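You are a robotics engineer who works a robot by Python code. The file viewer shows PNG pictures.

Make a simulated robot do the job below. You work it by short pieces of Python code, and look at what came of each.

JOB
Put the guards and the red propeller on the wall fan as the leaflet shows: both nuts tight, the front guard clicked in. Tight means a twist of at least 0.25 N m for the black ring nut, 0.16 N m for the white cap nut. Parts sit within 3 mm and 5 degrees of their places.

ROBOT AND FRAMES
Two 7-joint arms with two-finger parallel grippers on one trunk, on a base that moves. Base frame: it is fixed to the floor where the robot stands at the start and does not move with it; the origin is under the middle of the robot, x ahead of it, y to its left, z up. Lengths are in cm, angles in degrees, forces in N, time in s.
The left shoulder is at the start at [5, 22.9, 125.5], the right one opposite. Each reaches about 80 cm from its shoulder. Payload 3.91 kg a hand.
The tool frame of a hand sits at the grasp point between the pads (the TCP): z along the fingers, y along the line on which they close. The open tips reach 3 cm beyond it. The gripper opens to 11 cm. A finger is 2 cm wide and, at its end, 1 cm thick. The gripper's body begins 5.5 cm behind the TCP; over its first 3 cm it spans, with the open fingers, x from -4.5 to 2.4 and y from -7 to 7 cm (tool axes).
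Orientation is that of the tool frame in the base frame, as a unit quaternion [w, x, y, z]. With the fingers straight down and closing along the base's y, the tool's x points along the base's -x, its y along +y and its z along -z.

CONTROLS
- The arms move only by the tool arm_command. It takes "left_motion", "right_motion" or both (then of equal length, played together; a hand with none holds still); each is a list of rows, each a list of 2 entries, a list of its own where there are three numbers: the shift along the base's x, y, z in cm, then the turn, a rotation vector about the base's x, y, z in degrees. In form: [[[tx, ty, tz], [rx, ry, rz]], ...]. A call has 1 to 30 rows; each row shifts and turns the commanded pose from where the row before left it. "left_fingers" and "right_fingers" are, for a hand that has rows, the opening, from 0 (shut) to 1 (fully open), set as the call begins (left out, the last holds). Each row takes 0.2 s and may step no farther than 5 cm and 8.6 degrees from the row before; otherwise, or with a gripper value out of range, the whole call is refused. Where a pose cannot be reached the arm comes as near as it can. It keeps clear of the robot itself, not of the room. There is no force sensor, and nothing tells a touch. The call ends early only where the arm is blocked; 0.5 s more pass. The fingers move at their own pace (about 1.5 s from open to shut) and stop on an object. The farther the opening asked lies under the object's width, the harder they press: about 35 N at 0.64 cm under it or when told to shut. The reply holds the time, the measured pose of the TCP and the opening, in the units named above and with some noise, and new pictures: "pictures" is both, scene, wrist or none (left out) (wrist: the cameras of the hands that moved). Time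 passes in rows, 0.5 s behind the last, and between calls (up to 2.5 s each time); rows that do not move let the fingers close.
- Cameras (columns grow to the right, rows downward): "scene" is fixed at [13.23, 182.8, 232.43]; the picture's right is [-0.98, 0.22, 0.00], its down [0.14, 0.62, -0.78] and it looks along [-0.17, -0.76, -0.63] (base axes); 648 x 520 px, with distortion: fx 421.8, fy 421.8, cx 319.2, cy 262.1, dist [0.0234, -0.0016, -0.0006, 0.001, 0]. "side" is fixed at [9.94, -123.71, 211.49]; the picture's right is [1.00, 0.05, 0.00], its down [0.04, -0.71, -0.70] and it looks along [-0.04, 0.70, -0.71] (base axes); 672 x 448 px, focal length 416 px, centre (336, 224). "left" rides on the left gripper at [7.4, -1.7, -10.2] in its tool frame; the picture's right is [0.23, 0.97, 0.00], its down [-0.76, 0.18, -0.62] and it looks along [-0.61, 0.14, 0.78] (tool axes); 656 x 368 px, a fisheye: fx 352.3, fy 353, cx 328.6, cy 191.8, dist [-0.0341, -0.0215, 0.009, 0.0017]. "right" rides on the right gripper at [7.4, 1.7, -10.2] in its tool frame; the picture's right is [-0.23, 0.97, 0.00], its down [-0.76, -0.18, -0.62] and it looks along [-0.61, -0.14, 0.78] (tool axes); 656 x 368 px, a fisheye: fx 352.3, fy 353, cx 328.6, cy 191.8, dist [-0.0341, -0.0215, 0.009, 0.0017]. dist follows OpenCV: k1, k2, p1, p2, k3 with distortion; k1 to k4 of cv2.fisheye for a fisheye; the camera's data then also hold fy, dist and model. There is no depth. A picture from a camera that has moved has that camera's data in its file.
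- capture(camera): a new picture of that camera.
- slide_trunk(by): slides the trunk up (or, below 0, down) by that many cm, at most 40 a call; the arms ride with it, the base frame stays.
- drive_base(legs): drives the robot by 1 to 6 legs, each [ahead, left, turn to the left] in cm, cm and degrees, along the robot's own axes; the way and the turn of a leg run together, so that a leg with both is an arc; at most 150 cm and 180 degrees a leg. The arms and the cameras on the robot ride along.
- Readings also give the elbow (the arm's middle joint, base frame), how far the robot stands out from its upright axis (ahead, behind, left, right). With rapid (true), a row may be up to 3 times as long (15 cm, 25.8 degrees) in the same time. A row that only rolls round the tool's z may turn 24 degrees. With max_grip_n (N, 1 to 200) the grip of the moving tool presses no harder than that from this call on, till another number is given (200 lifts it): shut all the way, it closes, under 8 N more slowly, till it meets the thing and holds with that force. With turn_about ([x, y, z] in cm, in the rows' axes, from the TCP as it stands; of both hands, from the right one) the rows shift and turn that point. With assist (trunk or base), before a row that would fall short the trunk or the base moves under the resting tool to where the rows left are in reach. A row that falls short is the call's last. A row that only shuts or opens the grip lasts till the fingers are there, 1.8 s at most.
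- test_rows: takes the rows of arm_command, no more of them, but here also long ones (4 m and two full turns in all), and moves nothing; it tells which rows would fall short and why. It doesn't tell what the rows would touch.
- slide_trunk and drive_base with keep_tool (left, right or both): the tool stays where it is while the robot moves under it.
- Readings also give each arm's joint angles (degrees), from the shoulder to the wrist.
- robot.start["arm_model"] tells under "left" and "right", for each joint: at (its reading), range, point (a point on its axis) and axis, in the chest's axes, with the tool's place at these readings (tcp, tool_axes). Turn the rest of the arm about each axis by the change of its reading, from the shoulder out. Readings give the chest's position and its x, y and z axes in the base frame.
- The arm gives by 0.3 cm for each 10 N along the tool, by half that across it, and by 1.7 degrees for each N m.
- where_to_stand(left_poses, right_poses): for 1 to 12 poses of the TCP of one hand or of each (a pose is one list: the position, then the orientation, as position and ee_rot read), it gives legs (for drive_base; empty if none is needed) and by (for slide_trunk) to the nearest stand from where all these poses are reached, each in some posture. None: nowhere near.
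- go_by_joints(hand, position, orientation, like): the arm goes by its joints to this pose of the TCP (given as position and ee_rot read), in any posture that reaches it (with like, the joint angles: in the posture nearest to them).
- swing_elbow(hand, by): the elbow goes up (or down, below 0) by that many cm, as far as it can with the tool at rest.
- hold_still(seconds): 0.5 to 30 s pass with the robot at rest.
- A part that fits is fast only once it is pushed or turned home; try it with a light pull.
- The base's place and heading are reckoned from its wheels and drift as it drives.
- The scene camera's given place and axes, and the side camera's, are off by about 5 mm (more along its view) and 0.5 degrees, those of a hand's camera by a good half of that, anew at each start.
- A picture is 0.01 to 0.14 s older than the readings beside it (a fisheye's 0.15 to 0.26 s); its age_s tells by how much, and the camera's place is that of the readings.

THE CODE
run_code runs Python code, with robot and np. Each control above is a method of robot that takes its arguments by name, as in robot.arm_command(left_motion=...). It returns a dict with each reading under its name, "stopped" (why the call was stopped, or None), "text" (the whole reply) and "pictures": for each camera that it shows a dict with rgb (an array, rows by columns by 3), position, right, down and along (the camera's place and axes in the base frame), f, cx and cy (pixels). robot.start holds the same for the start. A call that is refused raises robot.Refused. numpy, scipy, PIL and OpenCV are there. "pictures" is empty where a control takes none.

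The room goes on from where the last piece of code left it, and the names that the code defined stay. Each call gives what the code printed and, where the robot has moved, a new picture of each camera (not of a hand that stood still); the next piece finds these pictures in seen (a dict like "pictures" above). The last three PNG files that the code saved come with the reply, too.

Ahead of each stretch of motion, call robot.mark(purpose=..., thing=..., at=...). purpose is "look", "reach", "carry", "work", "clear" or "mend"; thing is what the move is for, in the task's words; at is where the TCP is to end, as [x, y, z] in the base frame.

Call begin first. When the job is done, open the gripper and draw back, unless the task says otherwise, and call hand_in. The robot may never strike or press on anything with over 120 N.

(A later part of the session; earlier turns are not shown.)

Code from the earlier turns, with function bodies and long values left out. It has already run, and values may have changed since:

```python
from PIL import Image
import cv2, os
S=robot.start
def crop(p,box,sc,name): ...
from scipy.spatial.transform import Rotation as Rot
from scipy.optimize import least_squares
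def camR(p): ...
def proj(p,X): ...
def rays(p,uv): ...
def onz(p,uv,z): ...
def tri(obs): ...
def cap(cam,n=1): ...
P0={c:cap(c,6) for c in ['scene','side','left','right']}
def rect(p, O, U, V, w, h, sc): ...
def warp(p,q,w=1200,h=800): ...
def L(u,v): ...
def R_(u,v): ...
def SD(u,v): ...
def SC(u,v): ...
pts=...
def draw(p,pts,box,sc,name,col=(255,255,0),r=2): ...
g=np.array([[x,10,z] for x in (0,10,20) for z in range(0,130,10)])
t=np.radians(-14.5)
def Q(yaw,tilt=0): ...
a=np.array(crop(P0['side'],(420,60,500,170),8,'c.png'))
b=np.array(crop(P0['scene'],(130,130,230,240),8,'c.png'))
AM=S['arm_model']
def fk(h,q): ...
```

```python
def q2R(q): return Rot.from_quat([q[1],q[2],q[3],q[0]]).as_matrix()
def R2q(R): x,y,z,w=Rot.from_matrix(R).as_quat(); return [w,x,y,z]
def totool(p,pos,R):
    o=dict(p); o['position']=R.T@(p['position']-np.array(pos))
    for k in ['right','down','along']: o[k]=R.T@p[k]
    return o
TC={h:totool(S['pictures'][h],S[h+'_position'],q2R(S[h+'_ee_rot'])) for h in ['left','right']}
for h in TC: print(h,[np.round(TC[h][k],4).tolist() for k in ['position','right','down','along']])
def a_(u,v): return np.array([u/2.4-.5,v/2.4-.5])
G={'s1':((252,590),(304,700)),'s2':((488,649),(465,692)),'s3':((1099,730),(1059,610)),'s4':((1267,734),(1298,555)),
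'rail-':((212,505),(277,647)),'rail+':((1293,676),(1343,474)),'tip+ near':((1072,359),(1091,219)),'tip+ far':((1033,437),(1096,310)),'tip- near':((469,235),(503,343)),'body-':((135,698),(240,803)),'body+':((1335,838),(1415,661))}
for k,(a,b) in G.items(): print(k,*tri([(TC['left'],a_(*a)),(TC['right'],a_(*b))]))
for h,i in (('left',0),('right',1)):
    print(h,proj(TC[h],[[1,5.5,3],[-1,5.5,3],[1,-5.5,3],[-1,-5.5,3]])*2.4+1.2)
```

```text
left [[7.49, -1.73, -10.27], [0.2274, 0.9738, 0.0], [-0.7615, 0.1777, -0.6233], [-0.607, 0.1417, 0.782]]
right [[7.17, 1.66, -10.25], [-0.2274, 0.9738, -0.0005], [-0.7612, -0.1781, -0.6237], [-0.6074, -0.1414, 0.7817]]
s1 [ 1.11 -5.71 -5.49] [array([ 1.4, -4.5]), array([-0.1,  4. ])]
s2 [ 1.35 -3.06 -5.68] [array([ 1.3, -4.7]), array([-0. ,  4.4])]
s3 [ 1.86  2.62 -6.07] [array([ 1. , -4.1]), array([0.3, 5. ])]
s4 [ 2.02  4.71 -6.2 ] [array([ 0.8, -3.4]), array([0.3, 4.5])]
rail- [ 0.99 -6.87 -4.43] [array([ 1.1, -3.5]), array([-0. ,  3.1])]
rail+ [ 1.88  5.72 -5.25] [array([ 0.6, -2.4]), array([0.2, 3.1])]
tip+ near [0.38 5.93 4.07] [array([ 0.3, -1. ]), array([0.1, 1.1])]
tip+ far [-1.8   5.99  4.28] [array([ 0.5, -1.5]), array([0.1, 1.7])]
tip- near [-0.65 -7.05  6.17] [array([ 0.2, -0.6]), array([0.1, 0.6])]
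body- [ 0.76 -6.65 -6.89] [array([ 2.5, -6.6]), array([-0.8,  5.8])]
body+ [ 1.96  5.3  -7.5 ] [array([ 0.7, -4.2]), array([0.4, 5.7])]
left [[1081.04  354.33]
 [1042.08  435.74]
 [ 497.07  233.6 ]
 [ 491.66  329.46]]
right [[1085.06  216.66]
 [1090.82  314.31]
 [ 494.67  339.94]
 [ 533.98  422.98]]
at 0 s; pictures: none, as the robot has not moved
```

```python
def RQ(yaw,tilt=0): return q2R(Q(yaw,tilt))
def ik(h,pos,R,chest,q0,w=0.002):
    lo,hi=np.array(AM[h]['range']).T; lo=lo.copy(); hi=hi.copy(); lo[6]=-720; hi[6]=720
    def f(q):
        p,Rq,_=fk(h,q)
        return np.r_[p+chest-pos, Rot.from_matrix(Rq@R.T).as_rotvec()*30, w*(q-q0)]
    r=least_squares(f,np.clip(q0,lo+.1,hi-.1),bounds=(lo,hi)); return r.x,np.linalg.norm(r.fun[:6])
tests=[('right',[89.1,-17.8,84.2],75.5),('right',[81.5,-42.3,86],0),('right',[60.3,-6.5,94],0),('right',[60.3,-6.5,104],0),('right',[60.3,-6.5,113],0),('right',[52.3,-33.8,89],0),
('right',[75.1,6.7,90],0),('right',[60.3,-20,108],0),('left',[75.1,33.7,90],0),('left',[60.3,7,108],0),('left',[58.5,29.2,84.5],0),('left',[60.3,-6.5,100],0),('left',[60.3,-6.5,106],0)]
for ch in ([26,4,113],[27,4,115.5],[27,3,110.5]):
    print(ch)
    for h,p,y in tests:
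        q,e=ik(h,np.array(p),RQ(y),np.array(ch),np.array(AM[h]['at']))
        print('  ',h,p,np.round(q),round(e,2),np.round(fk(h,q)[2][3]+ch))
rs=[robot.capture(camera='right') for i in range(4)]
print(rs[0].keys()); print([r['pictures']['right']['position'] for r in rs])
```

```text
[26, 4, 113]
   right [89.1, -17.8, 84.2] [  82.   18.  -94.   39.  -90.   80. -235.] 0.01 [ 61. -26. 109.]
   right [81.5, -42.3, 86] [  81.   51.  -91.   54.  -90.   81. -177.] 0.0 [ 52. -42. 110.]
   right [60.3, -6.5, 94] [ 87.  38. -87. 125. -91.  92. -93.] 0.0 [ 57. -36. 112.]
   right [60.3, -6.5, 104] [ 98.  36. -78. 121. -76. 100. -93.] 0.0 [ 57. -36. 117.]
   right [60.3, -6.5, 113] [108.  34. -73. 113. -65. 108. -94.] 0.0 [ 56. -35. 122.]
   right [52.3, -33.8, 89] [  84.  100.  -96.  136.  -98.   81. -144.] 0.0 [ 27. -50. 113.]
   right [75.1, 6.7, 90] [  87.    6.  -93.   74.  -92.   86. -112.] 0.0 [ 62. -20. 111.]
   right [60.3, -20, 108] [ 100.   61.  -72.  123.  -70.  109. -113.] 0.0 [ 47. -45. 117.]
   left [75.1, 33.7, 90] [  90.   54.  -97.   93.  -90.   83. -141.] 0.0 [ 51.  51. 113.]
   left [60.3, 7, 108] [111.  22. -85. 110. -68.  95. -90.] 0.0 [ 59.  37. 123.]
   left [58.5, 29.2, 84.5] [  84.   67. -105.  130. -105.   76. -115.] 0.0 [ 45.  55. 111.]
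   left [60.3, -6.5, 100] [101.  -3. -90.  93. -79.  89. -84.] 0.0 [ 61.  24. 119.]
   left [60.3, -6.5, 106] [108.  -3. -86.  90. -72.  93. -86.] 0.0 [ 60.  23. 123.]
[27, 4, 115.5]
   right [89.1, -17.8, 84.2] [  79.   19.  -95.   42.  -91.   77. -233.] 0.0 [ 61. -27. 110.]
   right [81.5, -42.3, 86] [  79.   52.  -91.   56.  -90.   78. -176.] 0.0 [ 52. -42. 111.]
   right [60.3, -6.5, 94] [ 84.  38. -89. 127. -95.  91. -92.] 0.0 [ 58. -36. 113.]
   right [60.3, -6.5, 104] [ 95.  37. -80. 125. -79.  98. -91.] 0.0 [ 58. -36. 118.]
   right [60.3, -6.5, 113] [106.  35. -74. 118. -66. 106. -92.] 0.0 [ 57. -35. 123.]
   right [52.3, -33.8, 89] [  80.  101. -100.  137. -103.   76. -143.] 0.0 [ 28. -50. 116.]
   right [75.1, 6.7, 90] [  85.    7.  -95.   76.  -94.   84. -110.] 0.0 [ 63. -21. 112.]
   right [60.3, -20, 108] [  98.   63.  -74.  128.  -73.  106. -113.] 0.0 [ 47. -46. 118.]
   left [75.1, 33.7, 90] [  88.   55.  -99.   95.  -92.   80. -140.] 0.0 [ 51.  51. 115.]
   left [60.3, 7, 108] [108.  23. -86. 114. -70.  93. -87.] 0.0 [ 60.  37. 125.]
   left [58.5, 29.2, 84.5] [  81.   67. -107.  131. -110.   73. -113.] 0.0 [ 46.  55. 113.]
   left [60.3, -6.5, 100] [ 99.  -3. -91.  96. -82.  87. -82.] 0.0 [ 63.  23. 120.]
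   left [60.3, -6.5, 106] [106.  -3. -88.  93. -74.  91. -84.] 0.0 [ 62.  24. 124.]
[27, 3, 110.5]
   right [89.1, -17.8, 84.2] [  84.   21.  -93.   47.  -90.   82. -229.] 0.0 [ 62. -29. 107.]
   right [81.5, -42.3, 86] [  84.   54.  -90.   61.  -91.   84. -173.] 0.0 [ 52. -44. 108.]
   right [60.3, -6.5, 94] [ 90.  36. -85. 126. -87.  94. -90.] 0.0 [ 58. -36. 111.]
   right [60.3, -6.5, 104] [101.  34. -77. 121. -72. 102. -91.] 0.0 [ 58. -36. 116.]
   right [60.3, -6.5, 113] [111.  31. -71. 111. -61. 110. -92.] 0.0 [ 57. -34. 121.]
   right [52.3, -33.8, 89] [  87.  102.  -94.  140.  -95.   85. -142.] 0.0 [ 28. -51. 111.]
   right [75.1, 6.7, 90] [  89.    5.  -92.   76.  -90.   88. -110.] 0.0 [ 63. -21. 110.]
   right [60.3, -20, 108] [ 103.   58.  -70.  123.  -66.  112. -110.] 0.0 [ 49. -45. 115.]
   left [75.1, 33.7, 90] [  93.   57.  -96.   96.  -89.   86. -141.] 0.0 [ 51.  51. 111.]
   left [60.3, 7, 108] [114.  24. -83. 111. -64.  97. -90.] 0.0 [ 59.  37. 122.]
   left [58.5, 29.2, 84.5] [  87.   71. -103.  134. -102.   79. -116.] 0.0 [ 44.  55. 109.]
   left [60.3, -6.5, 100] [105.  -1. -88.  96. -75.  90. -83.] 0.0 [ 62.  24. 118.]
   left [60.3, -6.5, 106] [112.  -1. -85.  92. -68.  94. -86.] 0.0 [ 61.  23. 122.]
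dict_keys(['stopped', 'text', 'taken', 'pictures'])
[array([ 23.86, -14.99, 135.87]), array([ 23.86, -14.99, 135.87]), array([ 23.86, -14.99, 135.87]), array([ 23.86, -14.99, 135.87])]
at 0 s; pictures: none, as the robot has not moved
```

```python
LOG=[]
def snap(r,cams,n=3):
    out={}
    for c in cams:
        p=cap(c,n)
        if c in ('left','right'):
            p['tcp']=np.array(r[c+'_position']); p['R']=q2R(r[c+'_ee_rot']); p['hand']=c; p['open']=r[c+'_opening']
        p['cam']=c; p['t']=r['time_s']; out[c]=p; LOG.append(p)
    return out
for c in P0:
    p=P0[c]; p['cam']=c; p['t']=0
    if c in ('left','right'): p['tcp']=np.array(S[c+'_position']); p['R']=q2R(S[c+'_ee_rot']); p['hand']=c
robot.mark(purpose='reach',thing='rear guard',at=[75,33.5,92])
r=robot.drive_base(legs=[[26,4,0]]); print(r['text'])
P1=snap(r,['left','right','side','scene'],5)
for h in ('left','right'):
    t=totool(P1[h],P1[h]['tcp'],P1[h]['R']); print(h,[np.round(t[k],4).tolist() for k in ['position','right','down','along']])
crop(P1['left'],(0,0,656,368),2.4,'a.png'); crop(P1['right'],(0,0,656,368),2.4,'b.png')
```

```text
time_s: 2.2
left_position: [73.04, 19.09, 123.16]
left_ee_rot: [0.0, -0.001, 1.0, 0.0]
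left_opening: 10.99
left_joint angles: [108.9, 34.3, -85.7, 90.9, -73.7, 104.3, -120.7]
left_elbow: [56.43, 43.07, 134.32]
right_position: [57.44, -12.65, 125.56]
right_ee_rot: [0.0, -0.002, 1.0, 0.0]
right_opening: 11.02
right_joint angles: [107.8, 46.5, -68.9, 122.4, -59.7, 110.5, -96.1]
right_elbow: [53.26, -39.86, 133.15]
trunk travel left (down, up): [-47.5, 2.8]
robot x, y, heading: [26.57, 4.04, 0.1]
stands out: [51.4, 29.5, 45.1, 50.8]
chest position: [26.31, 4.07, 125.52]
chest axes: [[1.0, 0.0036, -0.0004], [-0.0036, 1.0, 0.0], [0.0004, 0.0, 1.0]]
left [[7.3039, -1.9554, -10.29], [0.2293, 0.9734, 0.0014], [-0.7616, 0.1803, -0.6226], [-0.6062, 0.1417, 0.7826]]
right [[7.1429, 1.7886, -10.25], [-0.2294, 0.9734, 0.0003], [-0.7608, -0.179, -0.6239], [-0.6071, -0.1433, 0.7816]]
at 2 s; pictures: scene, right, left, side, a.png, b.png
```

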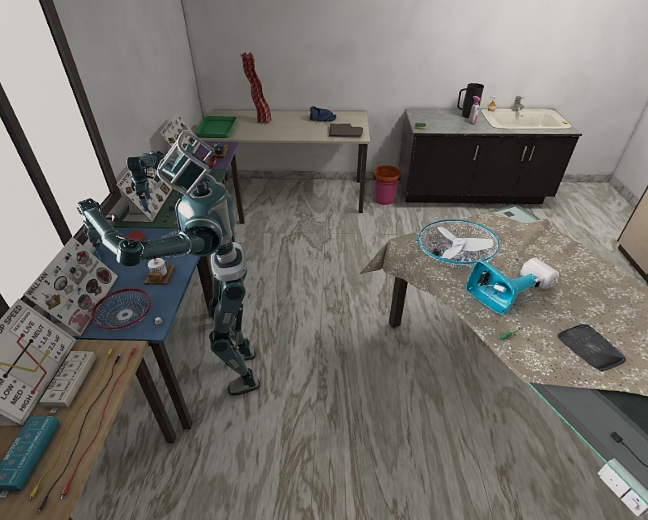

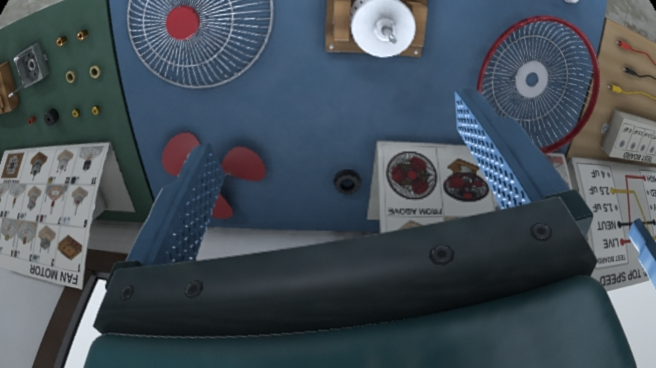

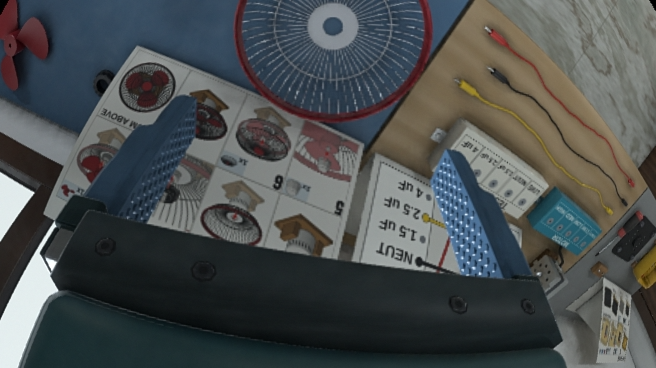

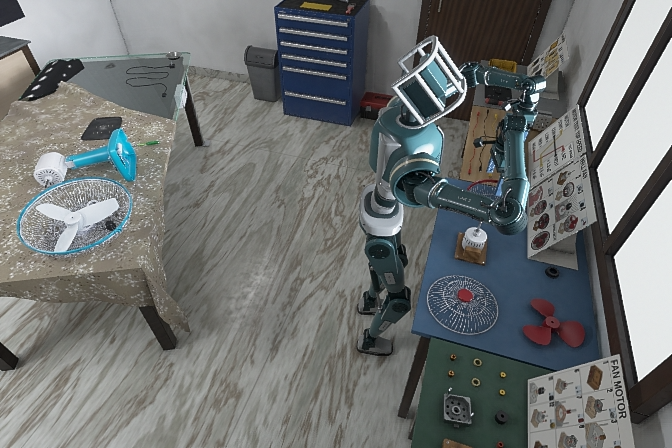

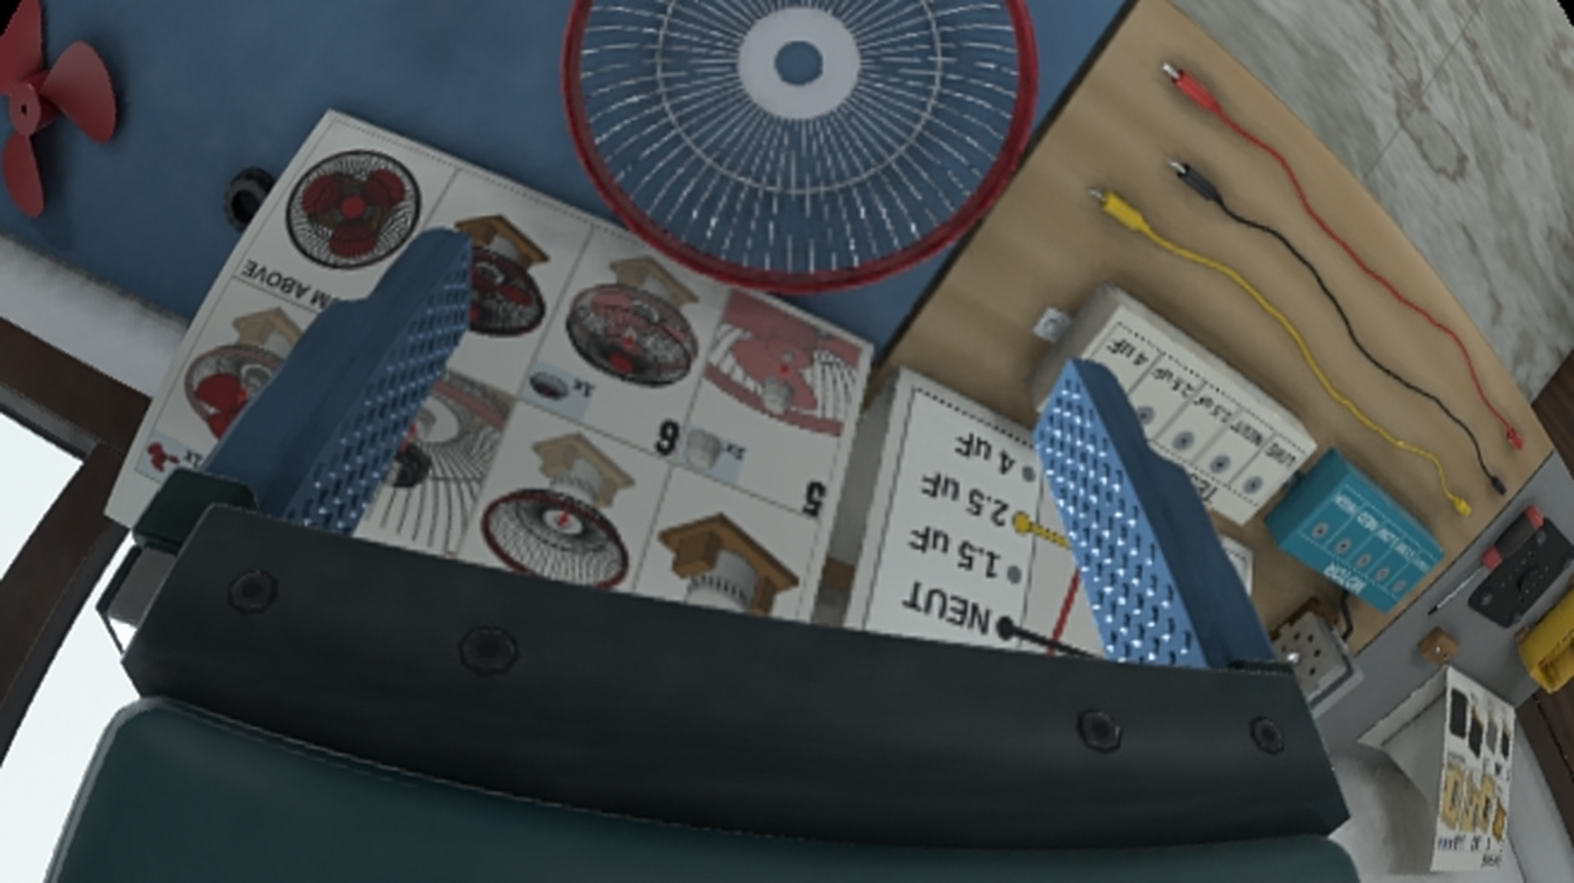

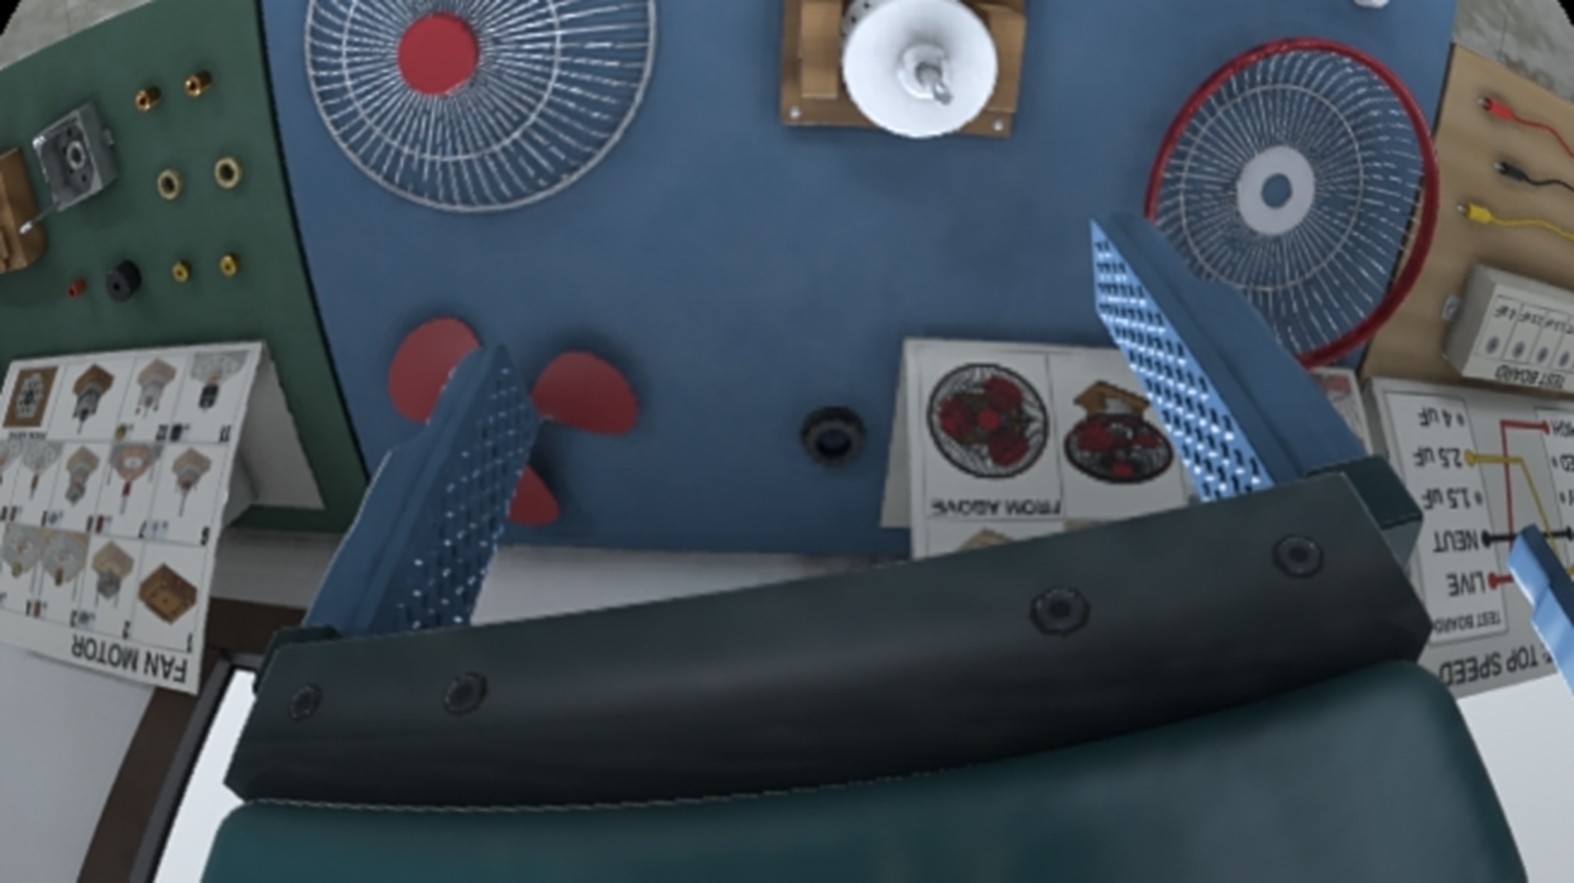

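```python
print({k:v for k,v in r.items() if k not in('pictures','text')})
TL=np.array([107.45,26.69,107.28]);TR=np.array([96.76,-14.38,107.12]);BL=np.array([92.97,30.81,81.62])
U=(TR-TL)/np.linalg.norm(TR-TL); V=(BL-TL)/np.linalg.norm(BL-TL)
im=rect(P1['left'],TL-U-V,U,V,45,32,32); Image.fromarray(np.clip(im*1.5,0,255).astype(np.uint8)).save('a.png')
a=np.array(crop(P1['right'],(345,0,425,64),10,'b.png')); b=np.array(crop(P1['right'],(315,150,395,214),10,'b.png'))
Image.fromarray(np.hstack([a,np.clip(b*2.,0,255).astype(np.uint8)])).save('b.png')
a=np.array(crop(P0['right'],(400,150,470,220),11,'c.png')); b=np.array(crop(P0['left'],(120,60,190,130),11,'c.png'))
Image.fromarray(np.hstack([a,b])).save('c.png')
```

```text
{'stopped': None, 'time_s': 2.2, 'left_position': [73.04, 19.09, 123.16], 'left_ee_rot': [0.0, -0.001, 1.0, 0.0], 'left_opening': 10.99, 'left_joint angles': [108.9, 34.3, -85.7, 90.9, -73.7, 104.3, -120.7], 'left_elbow': [56.43, 43.07, 134.32], 'right_position': [57.44, -12.65, 125.56], 'right_ee_rot': [0.0, -0.002, 1.0, 0.0], 'right_opening': 11.02, 'right_joint angles': [107.8, 46.5, -68.9, 122.4, -59.7, 110.5, -96.1], 'right_elbow': [53.26, -39.86, 133.15], 'trunk travel left (down, up)': [-47.5, 2.8], 'robot x, y, heading': [26.57, 4.04, 0.1], 'stands out': [51.4, 29.5, 45.1, 50.8], 'chest position': [26.31, 4.07, 125.52], 'chest axes': [[1.0, 0.0036, -0.0004], [-0.0036, 1.0, 0.0], [0.0004, 0.0, 1.0]]}
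at 2 s; pictures: a.png, b.png, c.png
```

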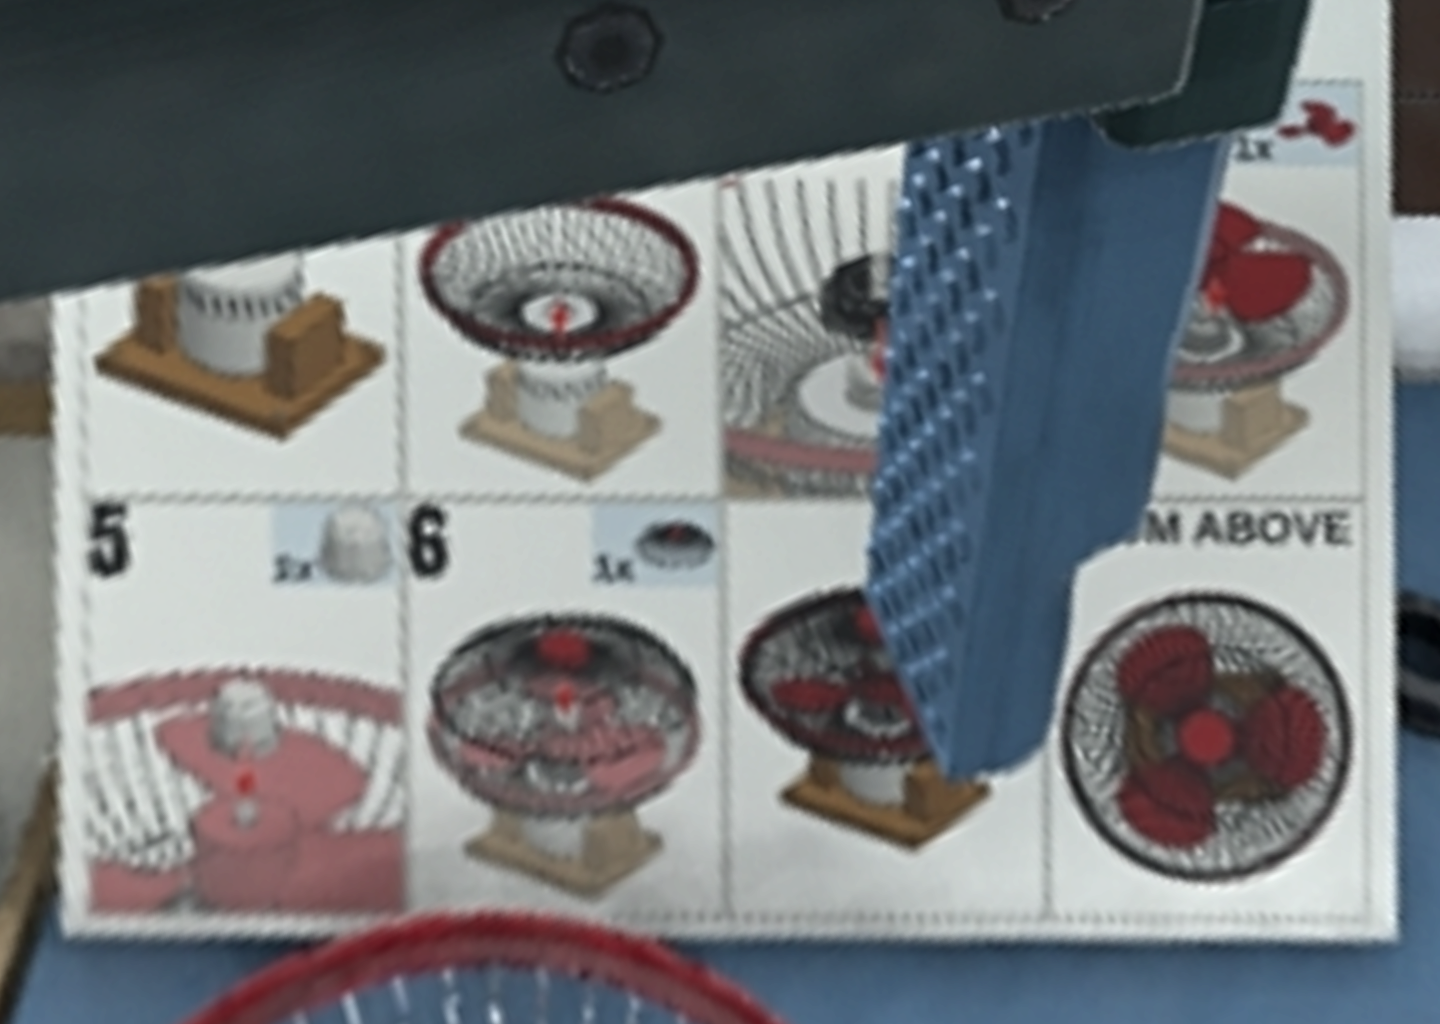

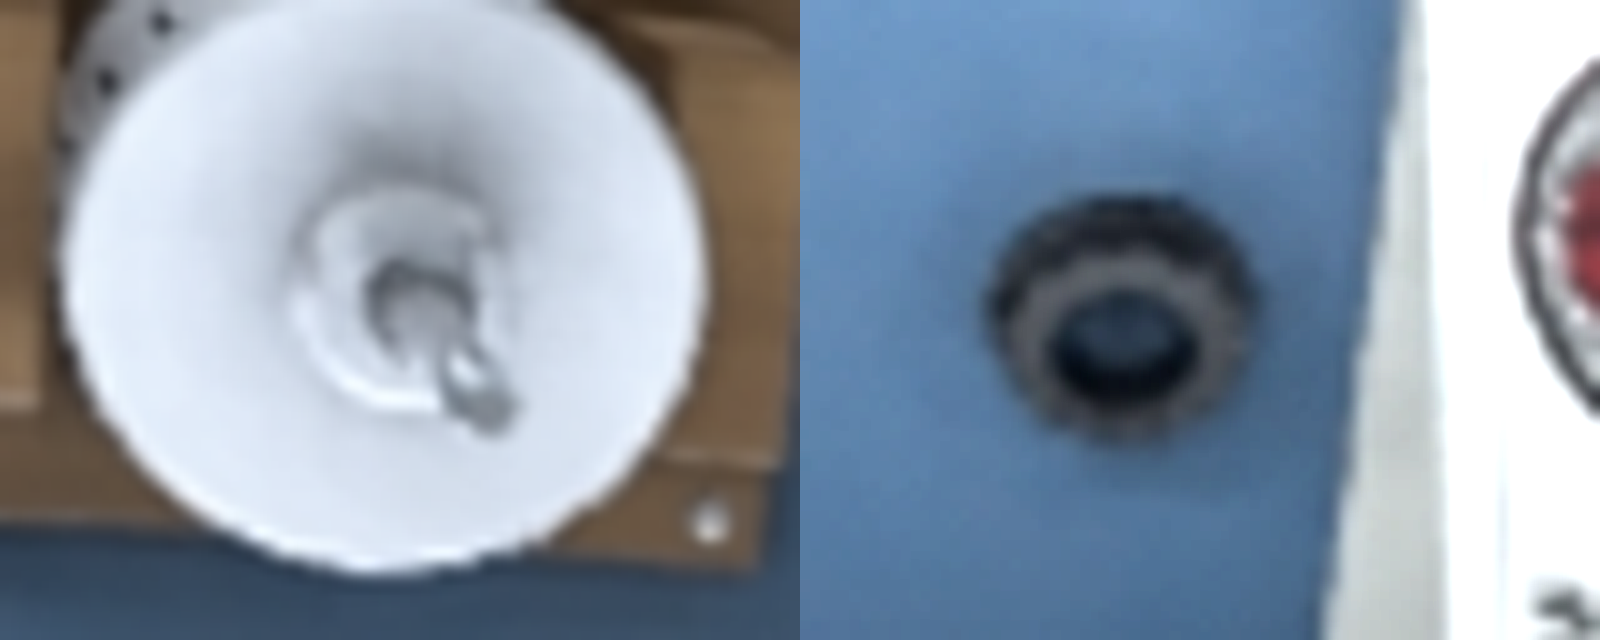

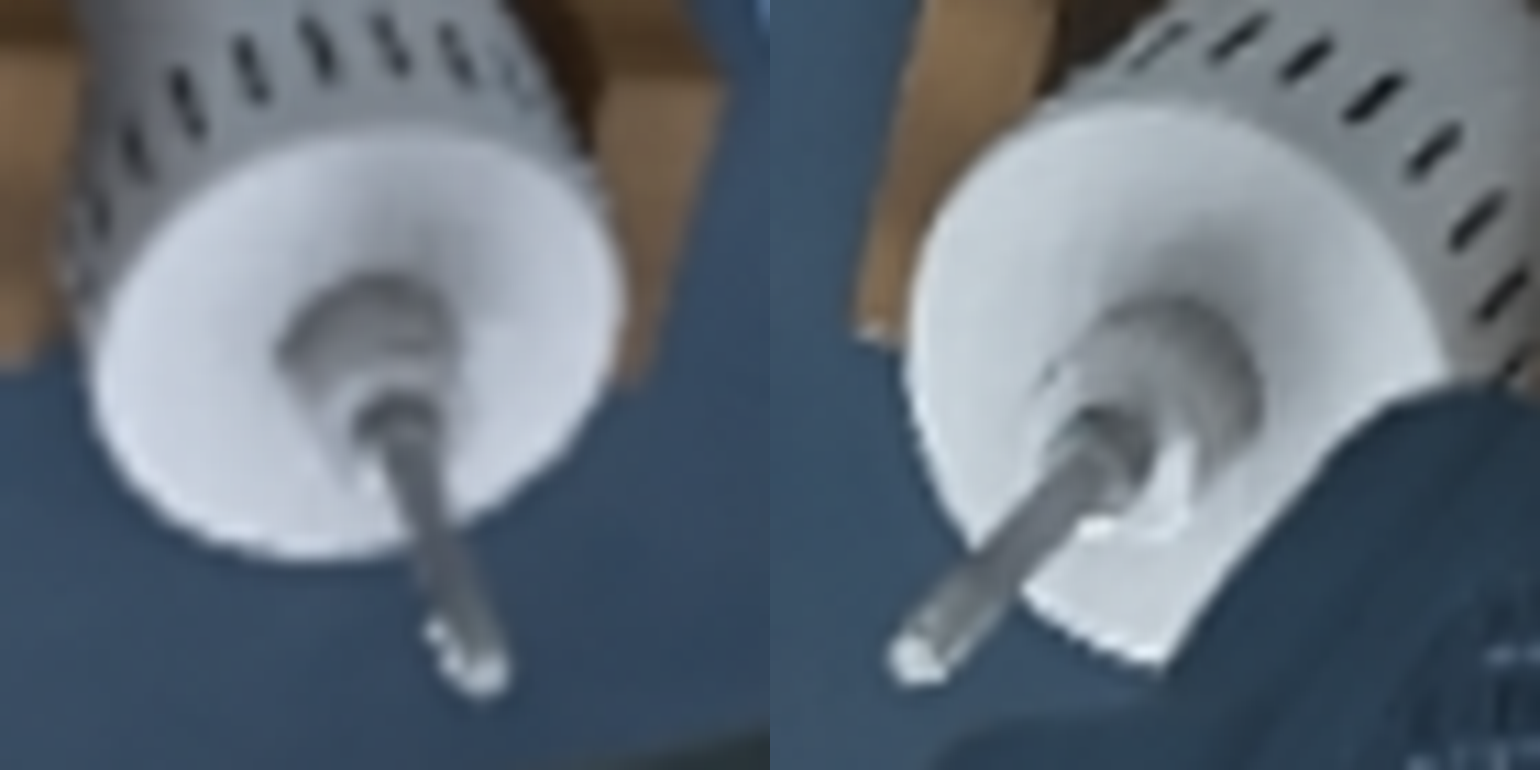

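```python
for PP in (P0,P1):
    a,b=PP['left'],PP['right']
    print(a['position'],b['position'],np.round(camR(a)@(b['position']-a['position']),3),np.round(np.degrees(Rot.from_matrix(camR(a)@camR(b).T).as_rotvec()),3))
    print(np.round(camR(a),4).tolist())
for rr in (S,r):
  for h in ('left','right'):
    p,R,_=fk(h,rr[h+'_joint angles']); C=np.array(rr['chest axes']).T
    print(h,C@p+rr['chest position'],rr[h+'_position'])
print(os.listdir('pics')); print(open('now.json').read()[:1500])
```

```text
[ 39.22  13.12 133.57] [ 23.86 -14.99 135.87] [-23.88 -15.26 -15.11] [ -0.03 -16.37  20.57]
[[-0.2274, 0.9738, 0.0], [0.7615, 0.1777, 0.6233], [0.607, 0.1417, -0.782]]
[ 65.74  17.12 133.45] [ 50.29 -10.89 135.81] [-23.68 -15.38 -15.21] [ -0.07 -16.41  20.68]
[[-0.2312, 0.9729, -0.0014], [0.7612, 0.1818, 0.6226], [0.6059, 0.1429, -0.7826]]
left [ 46.62  14.78 123.38] [46.71, 14.85, 123.3]
right [ 31.   -16.73 125.68] [31.03, -16.65, 125.62]
left [ 72.94  19.06 123.31] [73.04, 19.09, 123.16]
right [ 57.44 -12.51 125.62] [57.44, -12.65, 125.56]
['001_scene.png', '021_right.json', '014_left.png', '054_left.png', '053_scene.png', '001_right.png', '012_side.png', '028_right.json', '054_scene.json', '043_right.json', '011_side.png', '010_side.png', '032_right.png', '009_side.png', '000_scene.png', '034_left.json', '042_right.png', '030_right.json', '039_right.json', '053_scene.json', '051_scene.json', '052_scene.json', '028_side.png', '000_left.json', '016_left.json', '006_scene.png', '044_side.png', '028_left.png', '001_right.json', '048_side.json', '000_left.png', '002_scene.png', '036_left.png', '007_scene.png', '022_right.png', '039_right.png', '044_side.json', '028_left.json', '008_side.json', '029_right.json', '017_left.json', '033_scene.png', '000_scene.json', '015_left.png',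 '050_scene.json', '054_right.png', '023_right.png', '049_scene.json', '046_side.png', '029_right.png', '040_right.png', '054_scene.png', '013_side.json', '021_right.png', '001_side.png', '001_side.json', '005_scene.png', '041_right.json', '028_right.png', '018_left.png', '010_side.json', '054_side.json', '037_left.json', '005_scene.json', '003_scene.json', '003_scene.png', '051_scene.png', '000_right.png', '009_side.json', '028_side.json', '046_side.json', '017_left.png', '020_right.json', '001_left.png', '034_left.png', '024_right.png', '049_scene.png', '028_scene.json', '006_scene.json', '040_right.json', '031_right.png', '028_scene.png', '001_left.json', '018_left.json', '035_left.png', '026_side.png', '015_left.json', '054_left.json', '007_scene.json', '037_left.png', '050_scene.png', '014_left.json', '042_right.json', '047_side.json', '025_right.json', '035_left.json', '019_left.json', '023_right.json', '038_left.json', '054_side.png', '043_right.png', '012_side.json', '052_scene.png', '045_side.png', '032_right.json', '019_left.png', '004_scene.json', '030_right.png', '011_side.json', '033_scene.json', '002_scene.json', '000_side.json', '004_scene.png', '008_side.png', '038_left.png', '024_right.json', '036_left.json', '041_right.png', '016_left.png', '054_right.json', '022_right.json', '020_right.png', '048_side.png', '047_side.png', '013_side.png', '026_side.json', '001_scene.json', '025_right.png', '000_right.json', '000_side.png', '045_side.json', '031_right.json']
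{"scene": "pics/054_scene", "right": "pics/054_right", "left": "pics/054_left", "side": "pics/054_side"}
at 2 s; pictures: none, as the robot has not moved
```

```python
r1=r
r=robot.slide_trunk(by=-11); print(r['text'])
r2=r
P2=snap(r,['left','right','side','scene'],5)
crop(P2['left'],(0,0,656,368),2.4,'a.png'); crop(P2['right'],(0,0,656,368),2.4,'b.png')
```

```text
time_s: 4.1
left_position: [73.06, 19.08, 112.37]
left_ee_rot: [0.0, -0.001, 1.0, 0.0]
left_opening: 10.99
left_joint angles: [109.0, 34.3, -85.8, 90.9, -73.6, 104.4, -120.7]
left_elbow: [56.54, 42.75, 123.31]
right_position: [57.53, -12.56, 114.64]
right_ee_rot: [0.001, -0.002, 1.0, 0.0]
right_opening: 11.02
right_joint angles: [108.0, 46.4, -68.9, 122.3, -59.5, 110.6, -96.1]
right_elbow: [52.9, -39.82, 122.24]
trunk travel left (down, up): [-36.5, 13.8]
robot x, y, heading: [26.61, 4.05, 0.1]
stands out: [51.3, 29.5, 45.1, 50.8]
chest position: [26.38, 4.1, 114.48]
chest axes: [[1.0, 0.0036, 0.0002], [-0.0036, 1.0, 0.0], [-0.0002, 0.0, 1.0]]
at 4 s; pictures: scene, right, left, side, a.png, b.png
```

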